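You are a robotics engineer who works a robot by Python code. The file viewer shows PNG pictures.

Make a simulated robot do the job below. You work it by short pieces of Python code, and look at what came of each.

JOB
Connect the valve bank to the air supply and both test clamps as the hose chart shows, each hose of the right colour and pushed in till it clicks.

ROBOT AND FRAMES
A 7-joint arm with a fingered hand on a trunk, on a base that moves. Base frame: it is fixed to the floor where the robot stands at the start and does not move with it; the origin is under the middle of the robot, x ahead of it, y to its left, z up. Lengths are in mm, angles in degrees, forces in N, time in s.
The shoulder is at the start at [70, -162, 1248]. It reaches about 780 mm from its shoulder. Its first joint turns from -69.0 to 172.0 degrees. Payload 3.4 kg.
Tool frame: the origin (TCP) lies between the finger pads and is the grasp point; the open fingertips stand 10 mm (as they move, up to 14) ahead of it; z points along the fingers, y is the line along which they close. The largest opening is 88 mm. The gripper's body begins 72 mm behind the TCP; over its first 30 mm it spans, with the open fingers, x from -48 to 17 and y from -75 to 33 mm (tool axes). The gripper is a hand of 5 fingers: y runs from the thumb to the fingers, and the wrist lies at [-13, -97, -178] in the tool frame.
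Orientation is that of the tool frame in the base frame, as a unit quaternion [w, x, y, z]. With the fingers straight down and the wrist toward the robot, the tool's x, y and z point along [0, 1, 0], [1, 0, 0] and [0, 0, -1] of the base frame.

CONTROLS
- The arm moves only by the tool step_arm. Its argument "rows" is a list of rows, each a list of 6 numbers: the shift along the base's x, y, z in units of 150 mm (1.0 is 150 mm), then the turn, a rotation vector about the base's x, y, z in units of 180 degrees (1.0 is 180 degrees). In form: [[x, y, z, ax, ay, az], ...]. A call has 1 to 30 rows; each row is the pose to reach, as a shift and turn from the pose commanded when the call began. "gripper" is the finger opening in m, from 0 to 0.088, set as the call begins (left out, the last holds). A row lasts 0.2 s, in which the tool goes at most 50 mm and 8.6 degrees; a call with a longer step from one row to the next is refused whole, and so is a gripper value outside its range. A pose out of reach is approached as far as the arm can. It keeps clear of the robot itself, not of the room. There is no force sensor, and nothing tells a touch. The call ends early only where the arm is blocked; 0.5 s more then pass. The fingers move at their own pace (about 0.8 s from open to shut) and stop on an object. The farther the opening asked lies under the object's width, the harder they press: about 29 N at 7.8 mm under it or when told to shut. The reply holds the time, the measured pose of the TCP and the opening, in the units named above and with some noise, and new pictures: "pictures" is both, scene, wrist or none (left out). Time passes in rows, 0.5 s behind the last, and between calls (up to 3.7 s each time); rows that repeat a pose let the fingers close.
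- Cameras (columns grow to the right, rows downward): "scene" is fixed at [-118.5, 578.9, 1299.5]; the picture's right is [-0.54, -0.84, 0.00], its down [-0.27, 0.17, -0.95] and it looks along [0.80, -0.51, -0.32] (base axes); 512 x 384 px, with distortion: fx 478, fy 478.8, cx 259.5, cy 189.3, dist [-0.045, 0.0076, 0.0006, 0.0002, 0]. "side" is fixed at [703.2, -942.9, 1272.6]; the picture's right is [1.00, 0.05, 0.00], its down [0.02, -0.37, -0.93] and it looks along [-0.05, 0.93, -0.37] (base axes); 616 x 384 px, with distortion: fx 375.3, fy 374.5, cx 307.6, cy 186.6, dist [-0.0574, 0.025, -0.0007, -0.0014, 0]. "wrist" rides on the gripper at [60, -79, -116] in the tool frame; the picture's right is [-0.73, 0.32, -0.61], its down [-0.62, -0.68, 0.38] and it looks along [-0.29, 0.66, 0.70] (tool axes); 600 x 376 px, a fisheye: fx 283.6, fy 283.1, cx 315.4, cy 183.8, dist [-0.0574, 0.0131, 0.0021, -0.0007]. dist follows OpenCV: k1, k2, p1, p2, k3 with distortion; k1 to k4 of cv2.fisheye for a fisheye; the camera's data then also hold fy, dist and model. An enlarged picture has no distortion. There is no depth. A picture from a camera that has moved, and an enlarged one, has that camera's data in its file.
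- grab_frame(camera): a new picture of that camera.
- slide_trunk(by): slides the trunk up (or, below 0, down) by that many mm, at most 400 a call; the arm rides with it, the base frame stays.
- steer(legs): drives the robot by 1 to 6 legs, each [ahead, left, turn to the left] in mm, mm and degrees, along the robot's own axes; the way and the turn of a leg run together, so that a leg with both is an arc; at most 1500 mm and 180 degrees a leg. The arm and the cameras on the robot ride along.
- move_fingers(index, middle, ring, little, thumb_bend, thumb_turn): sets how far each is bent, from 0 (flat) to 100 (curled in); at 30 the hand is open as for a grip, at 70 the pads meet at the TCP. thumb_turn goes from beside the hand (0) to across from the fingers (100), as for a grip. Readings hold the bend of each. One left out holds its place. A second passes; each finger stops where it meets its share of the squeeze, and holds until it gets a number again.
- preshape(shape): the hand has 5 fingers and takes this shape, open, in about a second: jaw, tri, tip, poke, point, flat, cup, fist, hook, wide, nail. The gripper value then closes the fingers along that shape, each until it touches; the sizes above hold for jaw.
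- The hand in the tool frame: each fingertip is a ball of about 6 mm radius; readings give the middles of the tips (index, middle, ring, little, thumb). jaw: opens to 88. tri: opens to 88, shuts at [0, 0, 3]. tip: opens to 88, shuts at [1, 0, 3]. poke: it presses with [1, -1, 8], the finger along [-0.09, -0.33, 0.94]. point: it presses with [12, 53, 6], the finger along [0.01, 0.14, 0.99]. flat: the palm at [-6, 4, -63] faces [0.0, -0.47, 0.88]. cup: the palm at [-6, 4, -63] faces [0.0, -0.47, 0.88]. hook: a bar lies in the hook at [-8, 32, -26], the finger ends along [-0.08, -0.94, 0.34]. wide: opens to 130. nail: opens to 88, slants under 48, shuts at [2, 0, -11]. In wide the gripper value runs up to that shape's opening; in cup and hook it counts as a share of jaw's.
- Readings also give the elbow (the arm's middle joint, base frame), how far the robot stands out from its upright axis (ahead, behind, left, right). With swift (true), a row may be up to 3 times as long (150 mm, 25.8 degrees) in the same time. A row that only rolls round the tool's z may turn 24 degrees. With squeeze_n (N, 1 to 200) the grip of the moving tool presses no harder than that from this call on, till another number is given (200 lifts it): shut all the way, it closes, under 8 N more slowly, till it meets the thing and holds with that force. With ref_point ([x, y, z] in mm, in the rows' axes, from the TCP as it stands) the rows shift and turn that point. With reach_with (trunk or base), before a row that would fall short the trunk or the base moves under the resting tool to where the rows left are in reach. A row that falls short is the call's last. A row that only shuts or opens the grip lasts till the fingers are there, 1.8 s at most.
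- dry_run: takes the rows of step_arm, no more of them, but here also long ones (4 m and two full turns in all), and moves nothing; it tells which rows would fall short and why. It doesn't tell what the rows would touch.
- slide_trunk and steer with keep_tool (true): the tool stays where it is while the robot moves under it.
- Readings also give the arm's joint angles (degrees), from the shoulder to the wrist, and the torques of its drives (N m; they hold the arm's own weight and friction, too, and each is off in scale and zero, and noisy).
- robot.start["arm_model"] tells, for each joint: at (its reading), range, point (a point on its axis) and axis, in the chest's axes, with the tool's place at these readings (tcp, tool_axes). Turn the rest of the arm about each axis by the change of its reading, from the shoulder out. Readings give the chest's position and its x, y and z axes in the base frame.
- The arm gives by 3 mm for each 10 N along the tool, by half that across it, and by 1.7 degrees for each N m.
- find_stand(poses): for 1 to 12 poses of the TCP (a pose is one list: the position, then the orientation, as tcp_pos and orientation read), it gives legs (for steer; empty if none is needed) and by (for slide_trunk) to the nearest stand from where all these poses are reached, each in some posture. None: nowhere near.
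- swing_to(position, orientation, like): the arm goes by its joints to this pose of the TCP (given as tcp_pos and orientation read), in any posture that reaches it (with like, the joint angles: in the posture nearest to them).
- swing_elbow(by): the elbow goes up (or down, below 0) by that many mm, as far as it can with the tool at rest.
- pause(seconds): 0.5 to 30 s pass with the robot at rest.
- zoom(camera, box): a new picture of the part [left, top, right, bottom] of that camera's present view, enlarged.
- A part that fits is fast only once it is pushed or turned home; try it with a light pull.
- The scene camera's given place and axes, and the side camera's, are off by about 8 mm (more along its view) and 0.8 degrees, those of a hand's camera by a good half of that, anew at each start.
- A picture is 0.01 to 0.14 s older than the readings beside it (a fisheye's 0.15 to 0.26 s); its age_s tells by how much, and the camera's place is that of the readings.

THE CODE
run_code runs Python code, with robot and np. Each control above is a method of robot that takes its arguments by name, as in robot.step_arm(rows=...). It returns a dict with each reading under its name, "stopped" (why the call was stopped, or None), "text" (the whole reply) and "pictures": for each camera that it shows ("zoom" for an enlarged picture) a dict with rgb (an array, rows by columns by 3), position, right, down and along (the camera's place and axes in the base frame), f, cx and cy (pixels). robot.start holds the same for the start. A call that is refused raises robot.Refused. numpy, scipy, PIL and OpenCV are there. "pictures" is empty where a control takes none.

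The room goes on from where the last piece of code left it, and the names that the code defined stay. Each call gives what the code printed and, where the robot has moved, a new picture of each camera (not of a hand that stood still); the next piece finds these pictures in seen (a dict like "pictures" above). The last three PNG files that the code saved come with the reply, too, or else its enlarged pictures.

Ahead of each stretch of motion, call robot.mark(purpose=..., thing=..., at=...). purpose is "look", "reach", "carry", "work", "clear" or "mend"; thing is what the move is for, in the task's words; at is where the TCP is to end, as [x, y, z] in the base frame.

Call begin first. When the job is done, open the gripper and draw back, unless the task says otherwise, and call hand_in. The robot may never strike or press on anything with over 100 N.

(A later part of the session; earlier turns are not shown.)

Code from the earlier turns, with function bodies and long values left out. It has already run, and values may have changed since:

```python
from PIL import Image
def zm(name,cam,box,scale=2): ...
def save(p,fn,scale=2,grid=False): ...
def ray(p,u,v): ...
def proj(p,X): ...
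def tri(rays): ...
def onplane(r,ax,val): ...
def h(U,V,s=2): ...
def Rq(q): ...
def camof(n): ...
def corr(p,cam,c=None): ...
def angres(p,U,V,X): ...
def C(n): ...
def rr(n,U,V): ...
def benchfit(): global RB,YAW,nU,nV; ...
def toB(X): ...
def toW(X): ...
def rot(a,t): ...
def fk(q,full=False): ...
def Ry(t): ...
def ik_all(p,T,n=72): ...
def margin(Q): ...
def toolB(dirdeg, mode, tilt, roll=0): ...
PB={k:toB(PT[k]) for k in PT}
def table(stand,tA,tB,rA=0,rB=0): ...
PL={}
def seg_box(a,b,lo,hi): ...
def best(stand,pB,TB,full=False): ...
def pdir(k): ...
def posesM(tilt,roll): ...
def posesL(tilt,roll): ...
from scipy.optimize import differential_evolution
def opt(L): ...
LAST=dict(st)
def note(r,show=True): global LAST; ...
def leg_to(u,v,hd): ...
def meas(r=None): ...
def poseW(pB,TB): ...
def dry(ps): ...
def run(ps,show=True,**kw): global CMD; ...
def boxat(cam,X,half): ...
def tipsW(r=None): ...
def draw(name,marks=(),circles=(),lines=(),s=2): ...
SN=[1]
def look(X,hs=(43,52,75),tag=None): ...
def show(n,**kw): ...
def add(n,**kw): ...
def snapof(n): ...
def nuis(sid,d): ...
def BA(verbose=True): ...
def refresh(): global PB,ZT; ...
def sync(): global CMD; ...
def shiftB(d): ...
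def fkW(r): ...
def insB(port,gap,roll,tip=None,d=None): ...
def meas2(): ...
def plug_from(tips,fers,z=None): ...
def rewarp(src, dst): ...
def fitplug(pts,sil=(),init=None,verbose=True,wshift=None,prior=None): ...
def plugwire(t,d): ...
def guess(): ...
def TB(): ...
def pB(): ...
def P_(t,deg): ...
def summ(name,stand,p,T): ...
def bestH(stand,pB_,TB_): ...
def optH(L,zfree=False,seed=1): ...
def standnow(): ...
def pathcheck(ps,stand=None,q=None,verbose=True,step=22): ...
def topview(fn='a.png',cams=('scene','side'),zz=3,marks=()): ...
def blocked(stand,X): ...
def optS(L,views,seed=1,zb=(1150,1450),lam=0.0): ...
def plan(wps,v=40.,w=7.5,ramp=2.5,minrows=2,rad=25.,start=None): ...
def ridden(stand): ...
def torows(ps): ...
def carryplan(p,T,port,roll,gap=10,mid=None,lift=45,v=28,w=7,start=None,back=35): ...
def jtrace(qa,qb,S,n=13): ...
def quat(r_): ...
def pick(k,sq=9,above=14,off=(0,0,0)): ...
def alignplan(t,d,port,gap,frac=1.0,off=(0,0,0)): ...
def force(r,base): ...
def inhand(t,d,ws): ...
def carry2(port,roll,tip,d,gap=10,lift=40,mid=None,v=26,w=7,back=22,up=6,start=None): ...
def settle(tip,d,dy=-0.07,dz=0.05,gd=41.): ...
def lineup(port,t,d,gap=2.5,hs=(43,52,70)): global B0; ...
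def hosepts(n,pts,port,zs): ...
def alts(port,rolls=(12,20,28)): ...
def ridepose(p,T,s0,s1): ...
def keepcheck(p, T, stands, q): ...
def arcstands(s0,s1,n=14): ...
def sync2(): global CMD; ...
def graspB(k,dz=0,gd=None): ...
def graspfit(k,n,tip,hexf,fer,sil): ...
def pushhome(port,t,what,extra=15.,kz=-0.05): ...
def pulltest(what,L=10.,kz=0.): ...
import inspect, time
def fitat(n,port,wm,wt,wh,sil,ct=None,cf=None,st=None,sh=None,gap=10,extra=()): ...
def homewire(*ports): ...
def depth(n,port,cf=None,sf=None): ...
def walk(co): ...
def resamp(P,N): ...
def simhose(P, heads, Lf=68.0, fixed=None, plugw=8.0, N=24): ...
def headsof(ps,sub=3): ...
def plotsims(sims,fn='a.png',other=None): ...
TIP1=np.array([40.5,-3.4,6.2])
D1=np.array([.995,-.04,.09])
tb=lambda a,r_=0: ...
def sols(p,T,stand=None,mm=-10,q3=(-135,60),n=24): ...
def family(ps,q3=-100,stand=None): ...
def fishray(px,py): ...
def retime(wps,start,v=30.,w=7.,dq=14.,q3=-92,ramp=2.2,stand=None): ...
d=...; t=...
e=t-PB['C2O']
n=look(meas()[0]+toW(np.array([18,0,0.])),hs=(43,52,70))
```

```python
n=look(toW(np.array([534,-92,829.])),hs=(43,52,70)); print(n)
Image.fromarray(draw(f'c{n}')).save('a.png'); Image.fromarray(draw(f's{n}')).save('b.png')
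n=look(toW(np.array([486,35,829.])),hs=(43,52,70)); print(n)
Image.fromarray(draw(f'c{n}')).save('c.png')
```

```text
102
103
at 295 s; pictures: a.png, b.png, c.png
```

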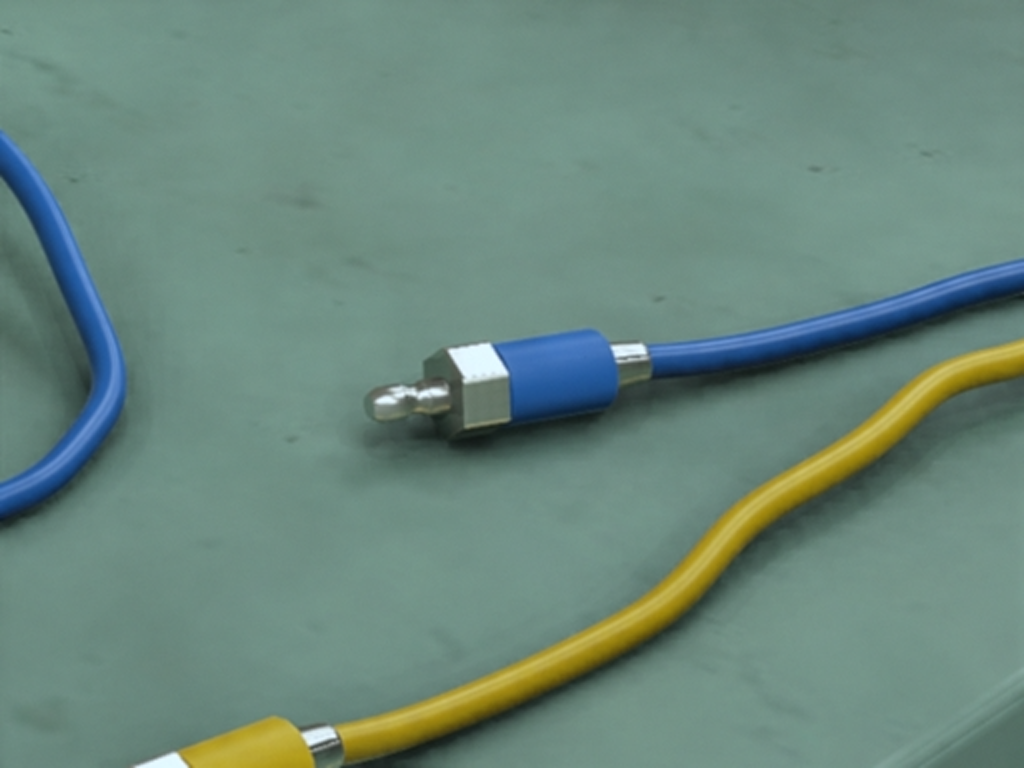

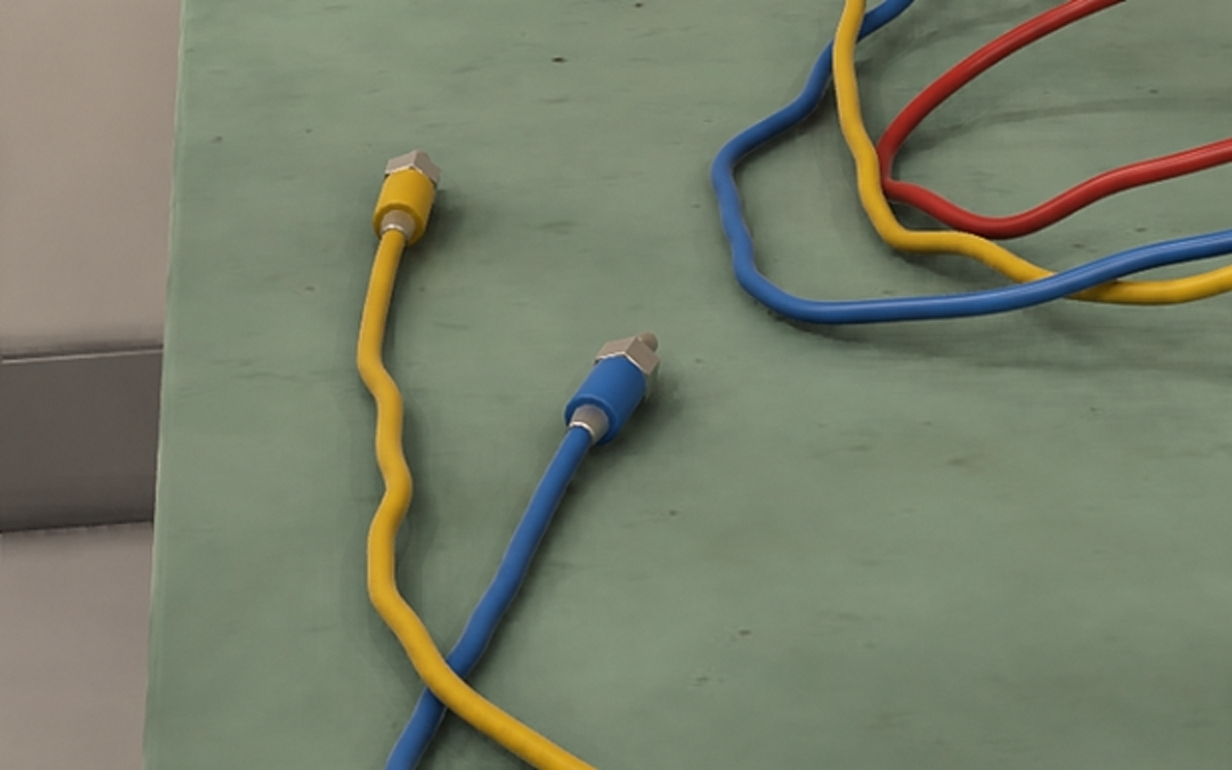

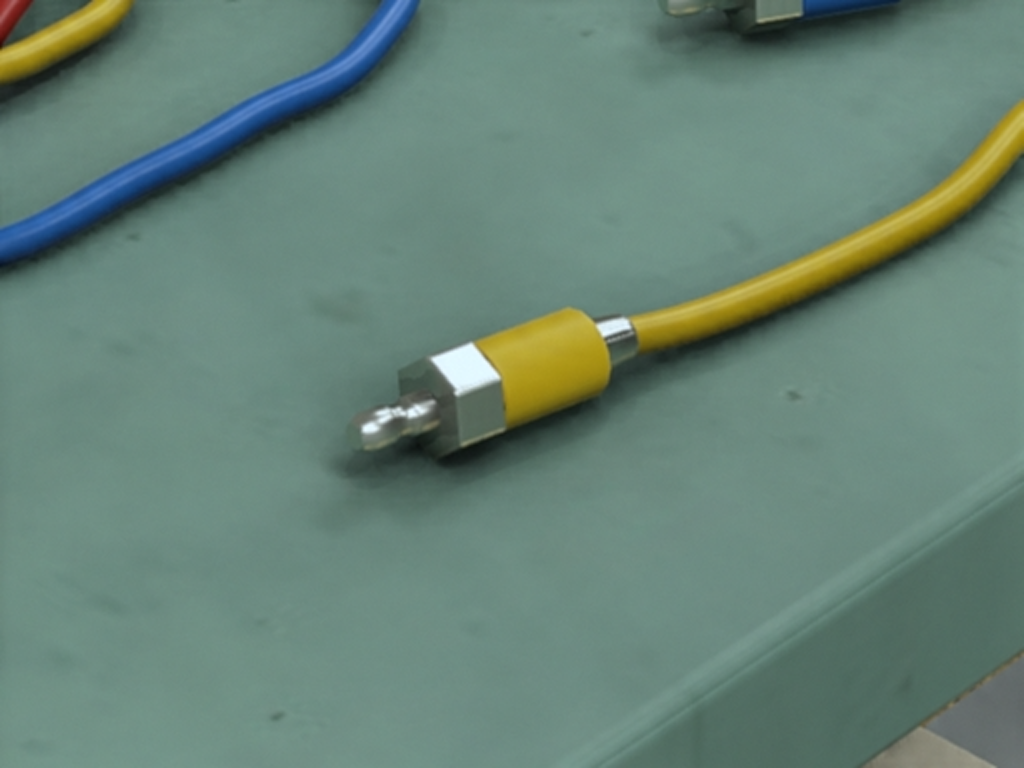

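```python
t,d,ws=fitplug([('c102',368,406,0),('c102',441,395,14),('c102',645,361,52),('s102',648,342,0),('s102',584,430,52)],
  sil=[('c102',545,337),('c102',560,417),('s102',578,390),('s102',632,412)],init=(np.array([541,-68,829.]),np.array([.3,.95,0])))
PL['BaL']=(t,d)
t,d,ws=fitplug([('c103',353,434,0),('c103',428,408,14),('c103',628,335,52),('s102',394,236,52),('s102',413,174,18)],
  sil=[('c103',520,323),('c103',555,410),('s102',378,195),('s102',433,205)],init=(np.array([490,60,829.]),np.array([.1,.99,0])))
PL['Y1L']=(t,d)
Image.fromarray(draw('s102',lines=plugwire(*PL['BaL'])+plugwire(*PL['Y1L']))).save('b.png')
L_=[('BaL',[graspB('BaL')]),('Y1L',[graspB('Y1L')]),('A2',alts('A2')),('B2',alts('B2'))]
views=[PB['A2']-[20,0,0],PB['B2']-[20,0,0]]
print(standnow(),{k_:round(max(bestH(standnow(),*a)[0] for a in al_)) for k_,al_ in L_})
t0_=time.time()
for sd in (1,2): optS(L_,views,seed=sd,lam=0.01); print(time.time()-t0_)
```

```text
tip [544.58 -68.86 829.21] yaw,pitch [67.5  1.5] wshift [0. 0. 0.] sd [0.26 0.26 0.25 0.46 0.42] maxres 2.7
tip [493.12  63.48 830.74] yaw,pitch [80.6   3.24] wshift [0. 0. 0.] sd [0.32 0.27 0.32 0.54 0.52] maxres 4.4
(np.float64(310.5048412350164), np.float64(-199.18974263153524), np.float64(57.790396486115995), np.float64(1416.9)) {'BaL': -4, 'Y1L': -3, 'A2': 36, 'B2': 33}
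[ 199. -300.   55. 1449.] {'BaL': (10, 0), 'Y1L': (16, 0), 'A2': (15, 2), 'B2': (23, 2)} view 417
3.613269090652466
[ 183. -292.   56. 1440.] {'BaL': (10, 0), 'Y1L': (15, 0), 'A2': (13, 2), 'B2': (21, 2)} view 415
7.152841806411743
at 295 s; pictures: b.png
```

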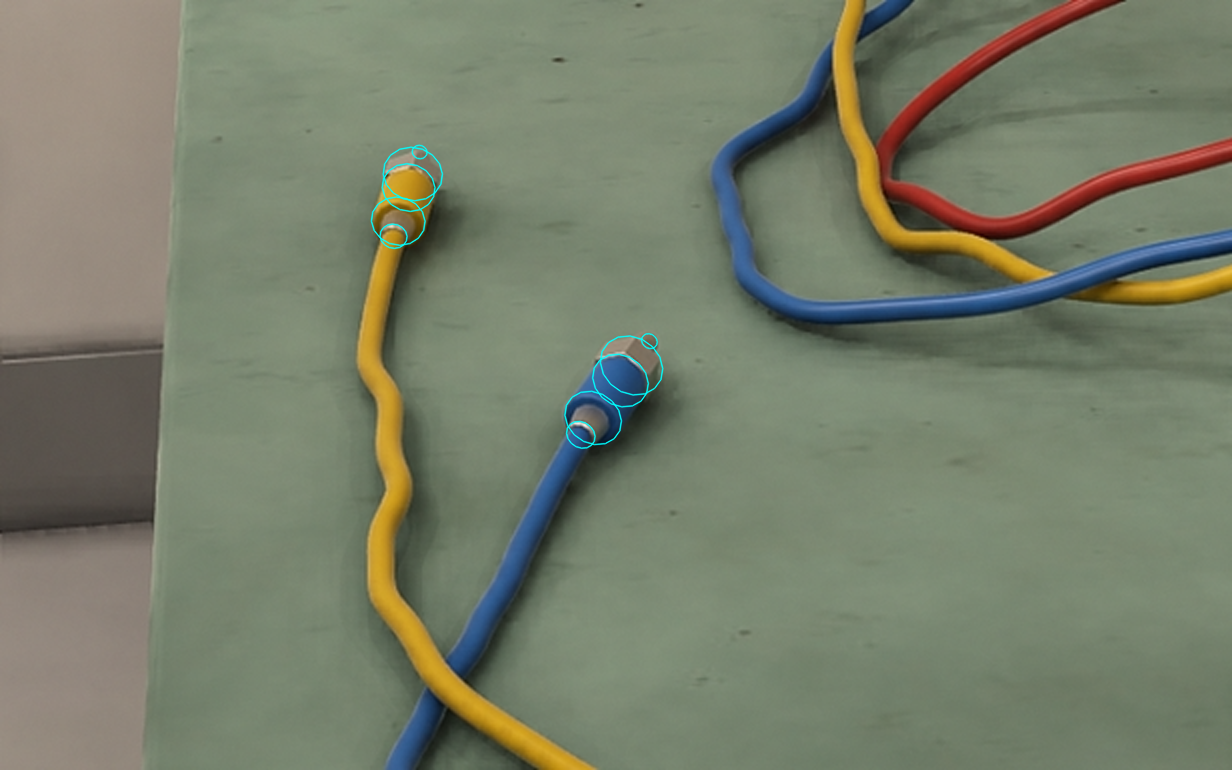

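```python
def evalS(s):
    out={}
    for k_,al_ in L_:
        b=[bestH(s,*a) for a in al_]; i=int(np.argmax([x[0] for x in b])); out[k_]=(round(b[i][0]),i,None if b[i][1] is None else np.round(b[i][1]).astype(int).tolist())
    print(np.round(s),'view',round(min(blocked(s,X) for X in views)))
    for k_,v_ in out.items(): print('    ',k_,v_)
evalS((194,-109,31,1150)); evalS((199,-300,55,1449))
for zb in ((1080,1200),(1200,1330)):
    for sd in (1,2): evalS(optS(L_,views,seed=sd,zb=zb))
```

```text
[ 194 -109   31 1150] view 177
     BaL (-11, 0, [101, 11, -158, 151, -139, 90, 27])
     Y1L (0, 0, [108, -16, -147, 139, -125, 76, 25])
     A2 (7, 2, [106, 66, -127, 96, -94, 74, -22])
     B2 (8, 2, [116, 70, -139, 97, -93, 70, -28])
[ 199 -300   55 1449] view 417
     BaL (10, 0, [49, 12, -136, 68, -140, 71, 3])
     Y1L (15, 0, [44, -5, -130, 40, -141, 64, -18])
     A2 (15, 2, [57, 38, -132, 40, -65, 36, -26])
     B2 (23, 2, [51, 47, -116, 48, -84, 38, -21])
[ 150. -252.   28. 1082.] {'BaL': (9, 0), 'Y1L': (9, 0), 'A2': (9, 2), 'B2': (9, 2)} view 304
[ 150. -252.   28. 1082.] view 304
     BaL (9, 0, [120, 1, -138, 128, -106, 71, -4])
     Y1L (9, 0, [117, -14, -131, 109, -103, 69, -15])
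     A2 (9, 2, [113, 29, -138, 69, -65, 71, -28])
     B2 (9, 2, [114, 37, -136, 75, -71, 72, -29])
[ 146. -261.   29. 1083.] {'BaL': (8, 0), 'Y1L': (9, 0), 'A2': (9, 2), 'B2': (9, 2)} view 314
[ 146. -261.   29. 1083.] view 314
     BaL (8, 0, [120, 1, -139, 126, -106, 71, -5])
     Y1L (9, 0, [117, -14, -132, 107, -102, 68, -16])
     A2 (9, 2, [112, 29, -138, 68, -65, 71, -29])
     B2 (9, 2, [114, 37, -136, 74, -70, 72, -29])
[ 121. -276.   29. 1242.] {'BaL': (6, 0), 'Y1L': (9, 0), 'A2': (10, 2), 'B2': (18, 2)} view 344
[ 121. -276.   29. 1242.] view 344
     BaL (6, 0, [88, 3, -141, 102, -126, 75, -8])
     Y1L (9, 0, [85, -14, -138, 83, -123, 70, -20])
     A2 (10, 2, [84, 18, -133, 35, -65, 64, -40])
     B2 (18, 2, [86, 27, -129, 47, -73, 62, -37])
[ 127. -298.   30. 1258.] {'BaL': (6, 0), 'Y1L': (8, 0), 'A2': (7, 2), 'B2': (19, 2)} view 360
[ 127. -298.   30. 1258.] view 360
     BaL (6, 0, [85, 1, -141, 97, -125, 75, -9])
     Y1L (8, 0, [78, -13, -133, 76, -127, 73, -26])
     A2 (7, 2, [82, 15, -140, 32, -57, 62, -41])
     B2 (19, 2, [84, 26, -128, 46, -73, 62, -35])
at 295 s; pictures: none, as the robot has not moved
```

```python
def optS2(L,bounds,seed=1,lam=0.004,it=30):
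    s0=standnow()
    def f(s):
        if min(np.hypot(s[0]-472,s[1]-362),np.hypot(s[0]-482,s[1]+602))<325: return 200
        ms=[max(bestH(s,p,T)[0] for p,T in a) for _,a in L]
        return -min(ms)-0.05*np.mean(ms)+lam*np.hypot(s[0]-s0[0],s[1]-s0[1])
    return differential_evolution(f,bounds,popsize=8,maxiter=it,seed=seed,polish=False).x
L_=[('BaL',[graspB('BaL')]),('Y1L',[graspB('Y1L')]),('A2',[insB('A2',-12,r_,TIP1,D1) for r_ in (14,26)]),('B2',[insB('B2',-12,r_,TIP1,D1) for r_ in (14,26)])]
for b_ in ([(60,330),(-480,-100),(20,110),(1380,1452)],[(60,330),(-480,-100),(20,110),(1380,1420)],[(60,330),(-480,100),(-40,110),(1000,1380)]):
    for sd in (1,2): evalS(optS2(L_,b_,seed=sd))
```

```text
[ 247. -373.  105. 1451.] view 412
     BaL (19, 0, [40, 41, -128, 79, -132, 62, 30])
     Y1L (19, 0, [45, 32, -126, 63, -129, 62, 10])
     A2 (26, 1, [11, 69, -112, 51, -4, 20, -59])
     B2 (29, 1, [1, 69, -107, 54, 10, 16, -74])
[ 241. -372.  104. 1452.] view 417
     BaL (19, 0, [40, 41, -128, 79, -133, 62, 29])
     Y1L (19, 0, [45, 32, -126, 62, -130, 62, 9])
     A2 (24, 1, [12, 68, -113, 49, -5, 21, -58])
     B2 (27, 1, [3, 69, -108, 52, 8, 17, -72])
[ 216. -410.  110. 1416.] view 451
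     BaL (19, 0, [40, 53, -122, 85, -133, 62, 24])
     Y1L (19, 0, [48, 44, -121, 69, -130, 62, 5])
     A2 (19, 1, [13, 70, -123, 44, 15, 30, -68])
     B2 (24, 1, [4, 72, -118, 49, 25, 27, -80])
[ 216. -403.  109. 1420.] view 448
     BaL (18, 0, [39, 53, -122, 85, -134, 63, 24])
     Y1L (18, 0, [47, 43, -120, 69, -131, 63, 6])
     A2 (18, 1, [12, 70, -123, 43, 16, 30, -69])
     B2 (24, 1, [4, 71, -118, 49, 26, 26, -81])
[ 197. -445.  110. 1376.] view 468
     BaL (18, 0, [50, 59, -127, 90, -130, 63, 18])
     Y1L (19, 0, [56, 49, -124, 73, -127, 62, 0])
     A2 (19, 1, [15, 77, -116, 44, -2, 36, -58])
     B2 (26, 1, [1, 79, -105, 51, 3, 30, -66])
[ 193. -442.  109. 1373.] view 467
     BaL (18, 0, [51, 60, -127, 91, -130, 63, 18])
     Y1L (18, 0, [56, 49, -124, 73, -127, 63, 0])
     A2 (18, 1, [16, 77, -117, 43, -2, 36, -58])
     B2 (25, 1, [2, 79, -106, 50, 3, 31, -66])
at 295 s; pictures: none, as the robot has not moved
```

```python
for hd_ in (70,80,90):
    for z_ in (1417,1450):
        evalS(optS2(L_,[(120,330),(-450,-200),(hd_,hd_+.01),(z_,z_+.01)],seed=1,it=14))
```

```text
[ 223. -393.   70. 1417.] view 443
     BaL (11, 0, [56, 15, -136, 71, -126, 70, 6])
     Y1L (11, 0, [51, -2, -130, 36, -125, 63, -20])
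     A2 (25, 1, [56, 51, -119, 50, -77, 44, -14])
     B2 (34, 1, [50, 59, -109, 59, -88, 44, -10])
[ 200. -340.   70. 1450.] view 435
     BaL (12, 0, [48, 21, -131, 69, -137, 69, 7])
     Y1L (18, 0, [46, 5, -126, 43, -137, 63, -14])
     A2 (12, 1, [49, 48, -127, 37, -55, 37, -32])
     B2 (20, 1, [45, 56, -118, 45, -67, 35, -28])
[ 196. -408.   80. 1417.] view 456
     BaL (14, 0, [55, 27, -133, 73, -128, 67, 7])
     Y1L (19, 0, [53, 11, -127, 44, -126, 62, -16])
     A2 (14, 1, [53, 54, -131, 39, -47, 40, -32])
     B2 (24, 1, [48, 63, -122, 49, -60, 36, -27])
[ 211. -373.   80. 1450.] view 444
     BaL (15, 0, [48, 25, -132, 69, -132, 66, 11])
     Y1L (16, 0, [47, 10, -127, 41, -130, 61, -12])
     A2 (15, 1, [45, 54, -127, 40, -47, 34, -32])
     B2 (23, 1, [39, 61, -117, 48, -60, 31, -28])
[ 178. -365.   90. 1417.] view 430
     BaL (15, 0, [49, 43, -130, 84, -137, 66, 17])
     Y1L (16, 0, [52, 31, -126, 67, -135, 65, -1])
     A2 (15, 1, [37, 65, -128, 40, -25, 34, -49])
     B2 (21, 1, [33, 69, -126, 46, -22, 28, -54])
[ 215. -386.   90. 1450.] view 447
     BaL (15, 0, [44, 34, -126, 72, -133, 66, 13])
     Y1L (19, 0, [46, 20, -122, 48, -131, 62, -7])
     A2 (15, 1, [36, 60, -126, 40, -32, 31, -40])
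     B2 (23, 1, [32, 65, -124, 48, -31, 24, -43])
at 295 s; pictures: none, as the robot has not moved
```

```python
S1=(200.,-395.,82.,1417.); evalS(S1); s0_=standnow()
pc_,Tc_=pB(),TB()
pre=[shiftB([2,1.5,0])]
pH,TH=np.array([715.,-365,935]),tb(8,6)
wd=plan([poseW(pc_+[-6,-3,32],Tc_),poseW(pH,TH)],v=28,w=7,start=list(pre[-1]),ramp=2.0)
pR,TR=ridepose(pH,TH,s0_,S1); print('ridden',pR,np.degrees(np.arctan2(TR[1,0],TR[0,0])))
qH=family(wd[-1:],-103)[0]; print(qH)
k='BaL'; pg,Tg=graspB(k)
ap=plan([poseW([560,-210,905],tb(55,0)),poseW(pg+[0,0,34],Tg),poseW(pg,Tg)],v=32,w=7,start=list(poseW(pR,TR)),ramp=2.2)
md=[([620,-150,885],tb(35,8)),([700,-175,888],tb(8,18))]
cs,pI,TI=carry2('A2',22,TIP1,D1,lift=36,mid=md,back=22,up=5,v=26,start=(pg,Tg))
al=ap+cs
val,out=pathcheck(al,stand=S1,q=qH,verbose=1)
for (p,q),(q_,m_,e_) in list(zip(al,out))[::2]: print(np.round(toB(p)),np.round(q_),round(m_),np.round(e_))
print(leg_to(*S1[:3]))
```

```text
[ 200. -395.   82. 1417.] view 444
     BaL (13, 0, [55, 29, -134, 77, -129, 67, 11])
     Y1L (17, 0, [54, 15, -129, 52, -128, 64, -10])
     A2 (20, 1, [49, 60, -122, 45, -57, 38, -27])
     B2 (28, 1, [39, 68, -108, 53, -69, 36, -23])
ridden [ 636.92 -380.35  935.1 ] 31.474282266972622
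[  21.37   83.41 -104.28  114.8  -149.39   61.16   30.26]
path margin 6.7
[ 634. -374.  934.] [  40.   82. -124.  115. -149.   61.   33.] 21 [ 673. -359. 1354.]
[ 613. -328.  926.] [  53.   72. -135.  115. -146.   67.   33.] 14 [ 666. -311. 1332.]
[ 588. -273.  916.] [  58.   61. -136.  113. -141.   73.   32.] 8 [ 646. -257. 1311.]
[ 564. -217.  905.] [  63.   48. -141.  108. -134.   74.   31.] 6 [ 612. -195. 1299.]
[ 546. -162.  886.] [  61.   41. -136.   98. -132.   74.   22.] 7 [ 585. -171. 1282.]
[ 531. -111.  857.] [  60.   32. -136.   85. -129.   70.   14.] 11 [ 547. -146. 1263.]
[ 530. -107.  831.] [  55.   29. -135.   77. -129.   67.   11.] 12 [ 532. -151. 1241.]
[ 530. -107.  843.] [  57.   31. -135.   80. -129.   68.   12.] 12 [ 539. -148. 1251.]
[ 537. -111.  865.] [  59.   35. -133.   87. -129.   71.   13.] 10 [ 560. -155. 1266.]
[ 575. -129.  876.] [  61.   43. -132.   88. -124.   66.   16.] 15 [ 592. -177. 1286.]
[ 613. -146.  883.] [  59.   52. -125.   87. -120.   63.   15.] 18 [ 621. -212. 1296.]
[ 651. -160.  886.] [  58.   59. -123.   83. -113.   56.   14.] 24 [ 638. -239. 1308.]
[ 692. -172.  887.] [  55.   63. -119.   76. -103.   49.   10.] 28 [ 649. -262. 1314.]
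[ 740. -181.  883.] [  45.   65. -106.   62.  -88.   46.   -4.] 35 [ 650. -283. 1303.]
[ 766. -181.  878.] [  41.   63. -101.   52.  -81.   47.  -14.] 27 [ 643. -281. 1288.]
[ 766. -181.  878.] [  41.   63. -101.   52.  -81.   47.  -14.] 27 [ 643. -281. 1288.]
[-222.34497803278924, 28.558859126354477, 24.209603513884005]
at 295 s; pictures: none, as the robot has not moved
```

```python
robot.mark(purpose='clear',thing='yellow hose plug in clamp 2 OPEN',at=[float(x) for x in wd[-1][0]])
r=run(pre,gripper=0.022); print(r['fingertips'])
r=run(wd)
pg,Tg=graspB('BaL')
robot.mark(purpose='reach',thing='free end of the blue hose from clamp 2 CLOSE (base to a stand that reaches it)',at=[float(x) for x in toW(pg)])
r=robot.steer(legs=[leg_to(*S1[:3])]); note(r); print(r['text'][:200]); print(standnow())
sync2(); print(pB(),TB())
```

```text
t 295.6 stopped None tcpB [ 784.87 -385.95  879.  ] w 15.2 q [22.1, 78.0, -103.0, 85.7, -122.3, 39.0, 6.9]
  err pos [ 0.32 -1.11  0.41] rot [-0.13 -0.15  0.04]
[[6.7, 13.2, 4.5], [-7.5, 13.8, 3.2], [-20.7, -5.3, -50.4], [-29.8, -5.7, -54.9], [-0.2, -15.0, 2.2]]
t 297.3 stopped None tcpB [ 716.17 -364.64  935.3 ] w 22.2 q [19.9, 84.0, -102.6, 114.8, -149.4, 60.7, 29.7]
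  err pos [1.17 0.36 0.3 ] rot [0.19 0.06 0.11]
t 298.9 stopped None tcpB [ 645.94 -381.31  934.8 ] w 22.2 q [20.0, 84.0, -102.5, 114.5, -148.9, 60.6, 29.2]
time_s: 298.9
tcp_pos: [713.6, -231.1, 934.8]
orientation: [-0.074, 0.921, 0.382, 0.035]
width: 22.2
shape: tri
bend: [59.0, 60.0, 95.0, 96.0, 60.0, 100.0]
fingertips: [[6.4, 16.5, 4.1], [-7.0, 17.5, 
(np.float64(206.8611366957822), np.float64(-402.7740310955125), np.float64(82.69039648611599), np.float64(1415.8))
cmd-meas [0.75 3.15 0.29]
[ 647.18 -378.62  934.93] [[ 0.84  0.54  0.04]
 [ 0.53 -0.84  0.16]
 [ 0.12 -0.11 -0.99]]
at 299 s; pictures: scene, wrist, side
```

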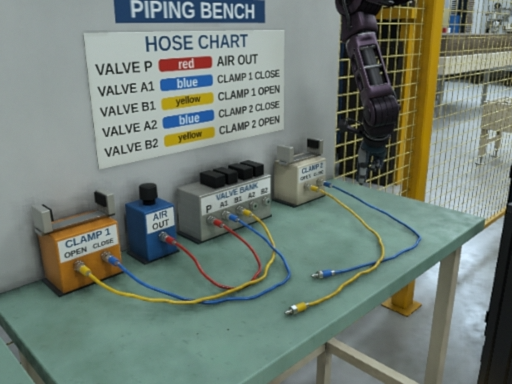

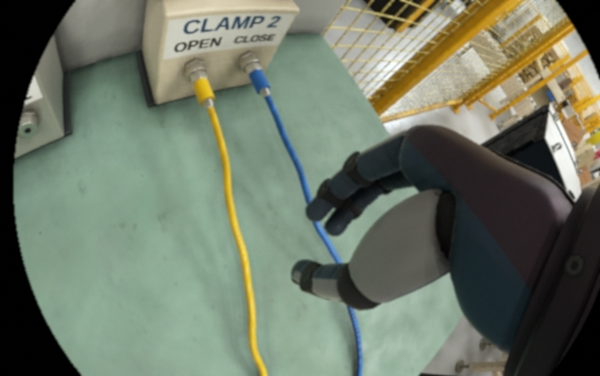

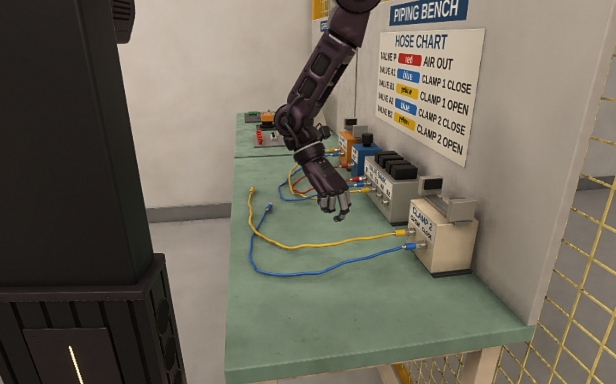

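```python
n=look(toW(np.array([534,-92,829.])),hs=(43,52,70)); print(n)
Image.fromarray(draw(f'c{n}',lines=plugwire(*PL['BaL']))).save('a.png'); Image.fromarray(draw(f's{n}',lines=plugwire(*PL['BaL'])+plugwire(*PL['Y1L']))).save('b.png')
n=look(toW(PB['C2O']+[-15,-28,0]),hs=(43,52,55)); Image.fromarray(draw(f'w{n}',lines=homewire('C2O','C2C'))).save('c.png')
k='BaL'; pg,Tg=graspB(k,gd=41.5)
ap=plan([poseW([600,-235,912],tb(40,10)),poseW(pg+[0,0,36],tb(pdir(k),4)),poseW(pg,Tg)],v=32,w=7,ramp=2.2); ap+=ap[-1:]*2
md=[([620,-150,885],tb(35,8)),([700,-175,888],tb(8,18))]
cs,pI,TI=carry2('A2',22,TIP1,D1,lift=36,mid=md,back=22,up=5,v=26,start=(pg,Tg))
al=ap+cs; print(len(ap),len(cs)); dry(ap); dry(al[1::2][:30])
val,out=pathcheck(al,verbose=1)
for (p,q),(q_,m_,e_) in list(zip(al,out))[::2]: print(np.round(toB(p)),np.round(q_),round(m_),np.round(e_))
```

```text
104
15 18
dry 15 every row is in reach
fingertips at the last pose, as now bent (base frame): [[558.0, 15.0, 827.0], [556.0, 1.0, 827.0], [530.0, -15.0, 875.0], [527.0, -25.0, 878.0], [524.0, 14.0, 828.0]]
dry 16 every row is in reach
fingertips at the last pose, as now bent (base frame): [[796.0, -23.0, 868.0], [783.0, -26.0, 868.0], [765.0, -25.0, 922.0], [755.0, -28.0, 927.0], [784.0, 6.0, 882.0]]
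path margin 11.0
[ 645. -372.  934.] [  21.   83. -101.  114. -148.   62.   28.] 22 [ 679. -376. 1355.]
[ 629. -323.  926.] [  50.   77. -128.  114. -144.   63.   30.] 20 [ 676. -333. 1343.]
[ 610. -265.  917.] [  53.   70. -126.  111. -139.   65.   27.] 16 [ 667. -298. 1326.]
[ 586. -210.  903.] [  58.   60. -129.  106. -135.   67.   25.] 14 [ 646. -248. 1308.]
[ 558. -158.  885.] [  62.   46. -134.   99. -132.   68.   21.] 13 [ 608. -191. 1290.]
[ 531. -110.  858.] [  59.   35. -133.   87. -131.   69.   13.] 12 [ 562. -159. 1263.]
[ 530. -108.  831.] [  56.   29. -134.   76. -128.   67.   11.] 13 [ 533. -152. 1240.]
[ 530. -108.  831.] [  56.   29. -134.   76. -128.   67.   11.] 13 [ 533. -152. 1240.]
[ 530. -108.  843.] [  58.   30. -135.   80. -128.   69.   12.] 12 [ 540. -149. 1250.]
[ 537. -111.  865.] [  62.   33. -137.   86. -126.   69.   15.] 10 [ 555. -147. 1270.]
[ 575. -129.  876.] [  62.   43. -132.   88. -123.   67.   16.] 14 [ 594. -177. 1285.]
[ 613. -146.  883.] [  59.   52. -125.   87. -119.   63.   15.] 18 [ 624. -213. 1295.]
[ 651. -160.  886.] [  58.   58. -122.   83. -112.   57.   15.] 24 [ 643. -239. 1307.]
[ 692. -172.  887.] [  55.   63. -119.   77. -103.   50.   12.] 28 [ 654. -263. 1313.]
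[ 740. -181.  883.] [  46.   65. -106.   64.  -88.   46.   -2.] 35 [ 656. -285. 1303.]
[ 766. -181.  878.] [  41.   63. -100.   53.  -82.   47.  -12.] 28 [ 650. -284. 1289.]
[ 766. -181.  878.] [  41.   63. -100.   53.  -82.   47.  -12.] 28 [ 650. -284. 1289.]
at 299 s; pictures: scene, wrist, side, a.png, b.png, c.png
```

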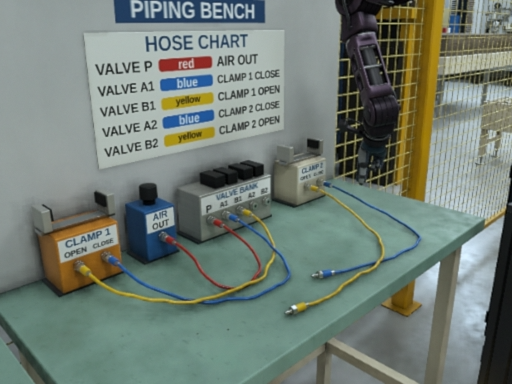

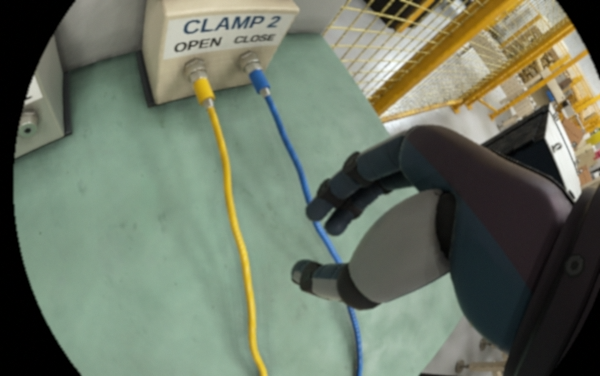

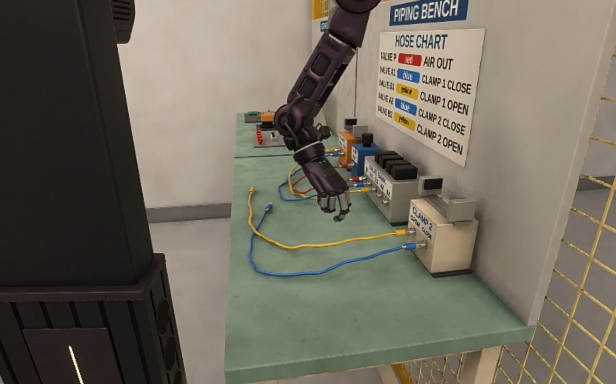

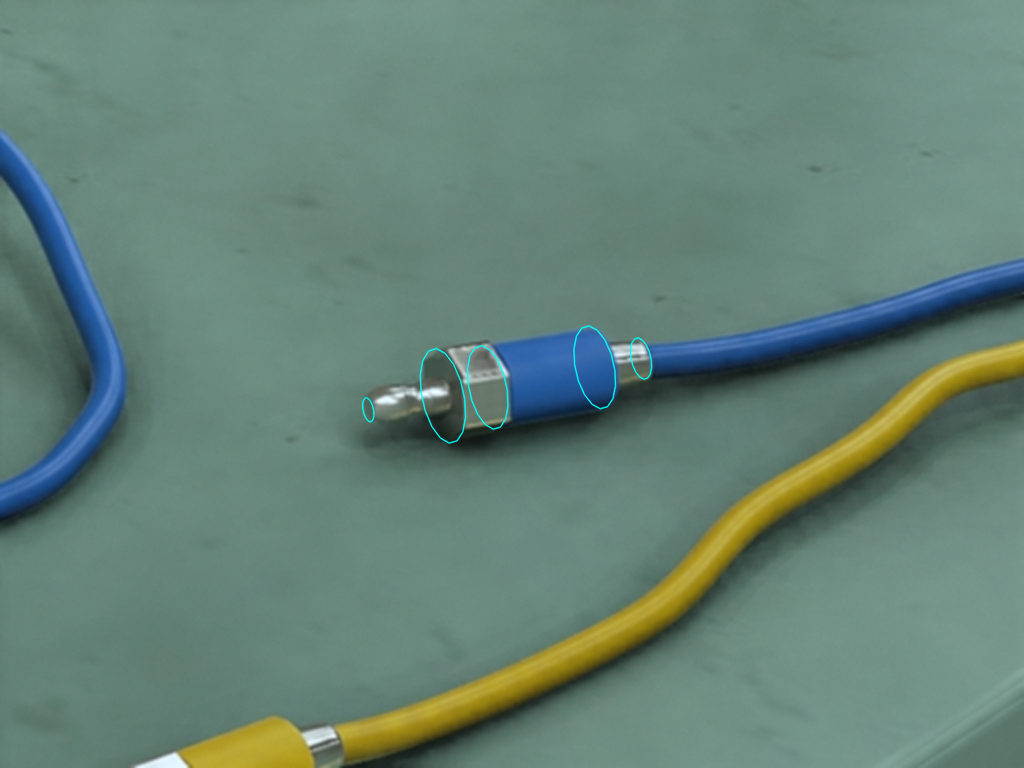

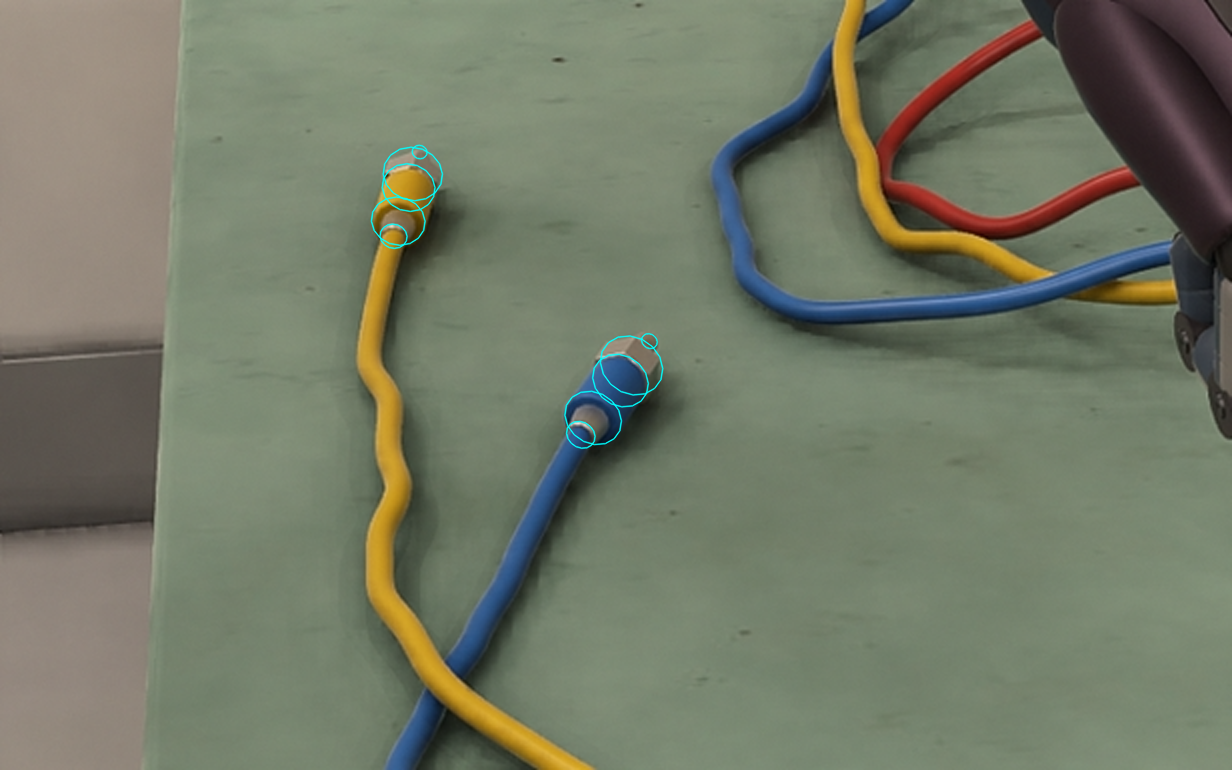

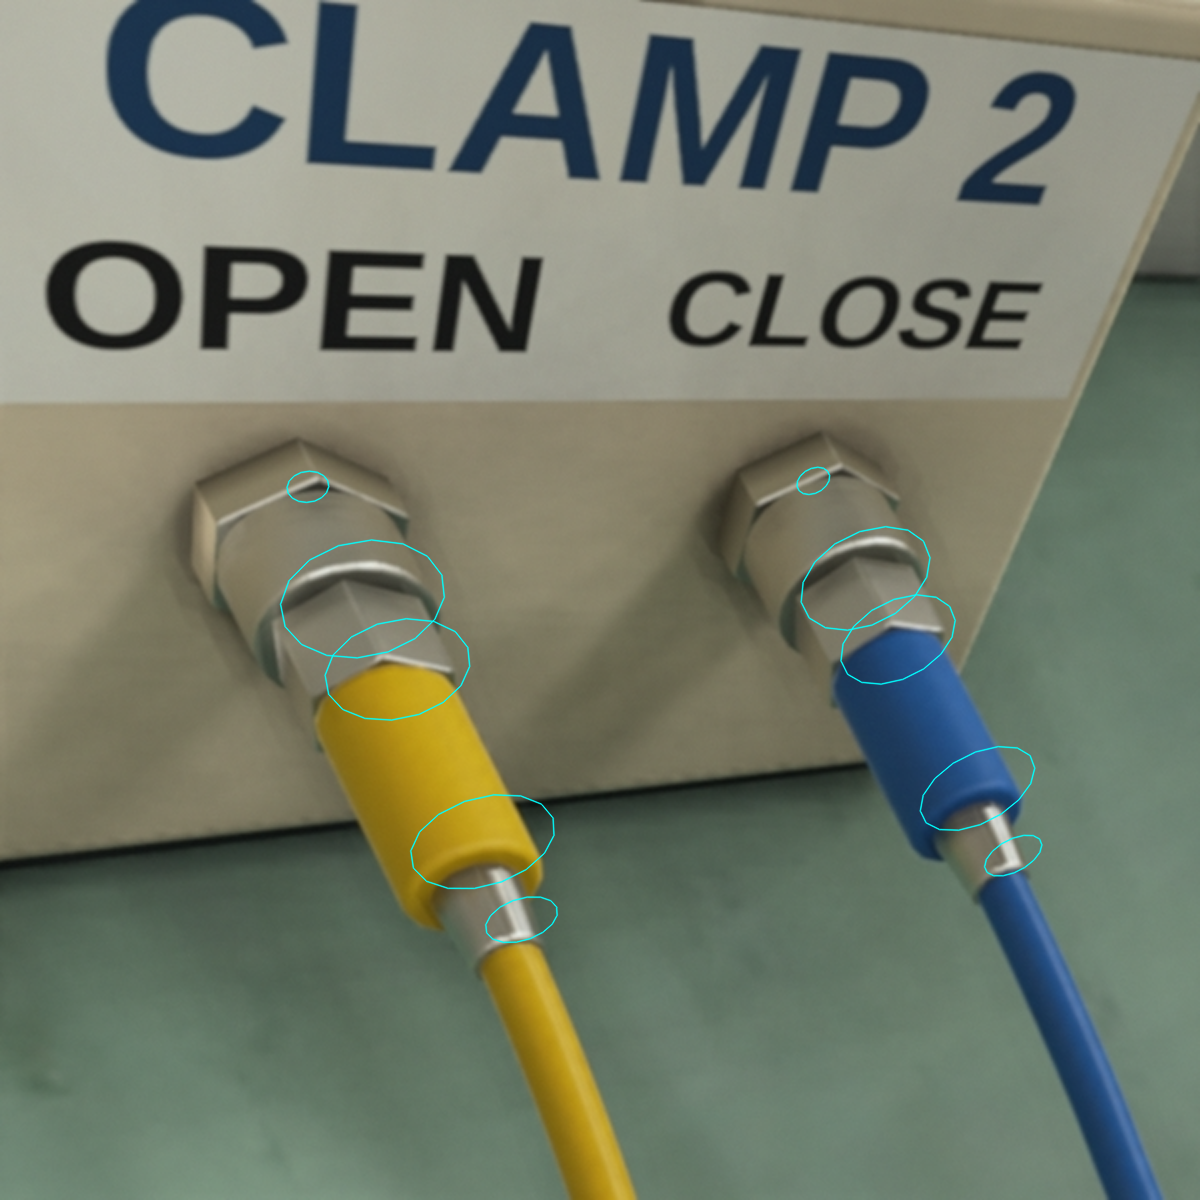

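```python
p_,q_=meas2(); tp_=p_+q_.apply(np.array(LAST['fingertips']))
n=look(p_,hs=(30,36,70)); print(n, toB(p_), toB(tp_))
def ball(X,cam,rad=6.3):
    c_=C(cam); L=[X+rad*(c_['right']*np.cos(a)+c_['down']*np.sin(a)) for a in np.linspace(0,2*np.pi,19)]; return list(zip(L[:-1],L[1:]))
for pre_,fn in (('c','a.png'),('s','b.png')):
    Image.fromarray(draw(f'{pre_}{n}',lines=sum([ball(tp_[i],f'{pre_}{n}') for i in (0,1,4)],[]))).save(fn)
```

```text
106 [ 646.43 -381.77  934.64] [[ 660.88 -391.54  929.57]
 [ 650.09 -399.62  929.02]
 [ 623.66 -395.44  978.9 ]
 [ 614.76 -400.11  982.63]
 [ 637.03 -367.38  934.8 ]]
at 299 s; pictures: a.png, b.png
```

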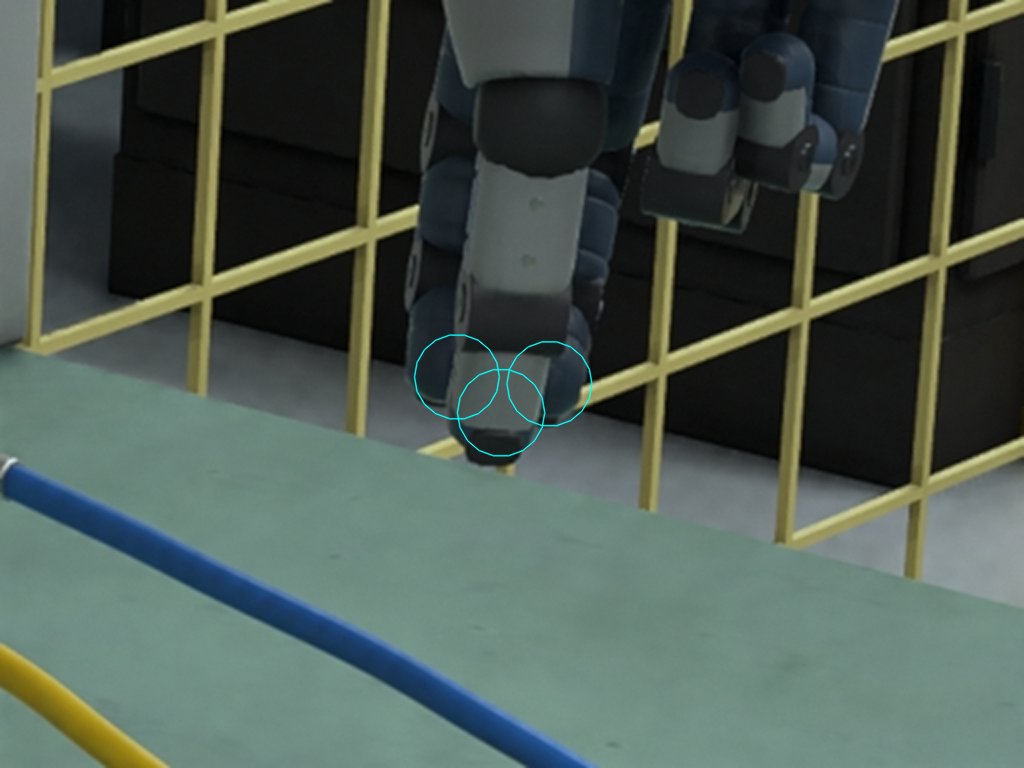

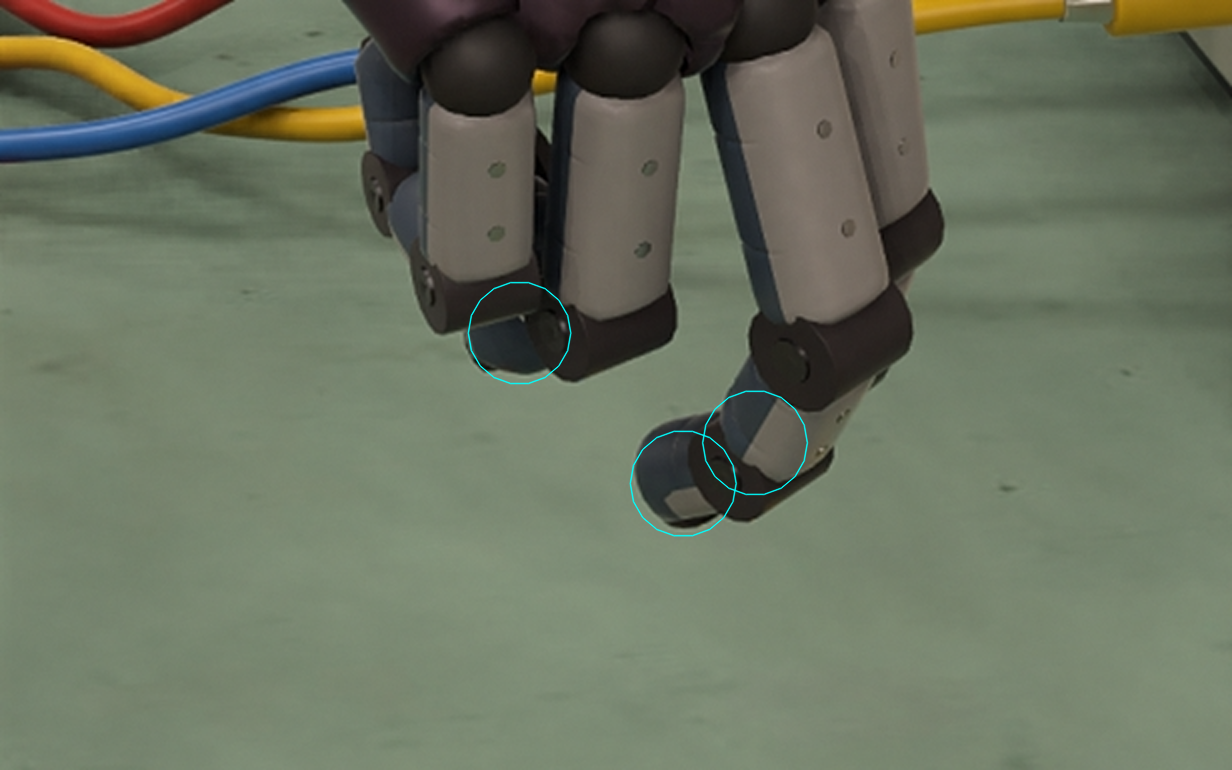

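```python
k='BaL'; pg,Tg=graspB(k,gd=40.3)
ap=plan([poseW([600,-235,912],tb(40,10)),poseW(pg+[0,0,36],tb(pdir(k),4)),poseW(pg,Tg)],v=32,w=7,ramp=2.4); ap+=ap[-1:]*2
robot.mark(purpose='reach',thing='free end of the blue hose from clamp 2 CLOSE',at=[float(x) for x in ap[-1][0]])
r=run(ap,gripper=0.028); print(r['fingertips'],standnow())
n=look(toW(PL[k][0]-25*PL[k][1])); show(n,lines=plugwire(*PL[k])); print(n)
```

```text
t 302.2 stopped None tcpB [ 529.63 -106.49  830.6 ] w 27.3 q [49.1, 33.5, -121.5, 77.5, -135.4, 73.8, 6.4]
  err pos [-0.46 -0.03  0.06] rot [ 0.09  0.02 -0.19]
[[7.0, 20.0, 3.8], [-7.6, 20.1, 2.6], [-21.0, -5.7, -46.8], [-30.5, -7.0, -51.6], [0.4, -20.1, 2.5]] (np.float64(206.76238405828298), np.float64(-395.8863429553172), np.float64(82.69039648611599), np.float64(1415.7))
107
at 302 s; pictures: scene, wrist, side, a.png, b.png, c.png
```

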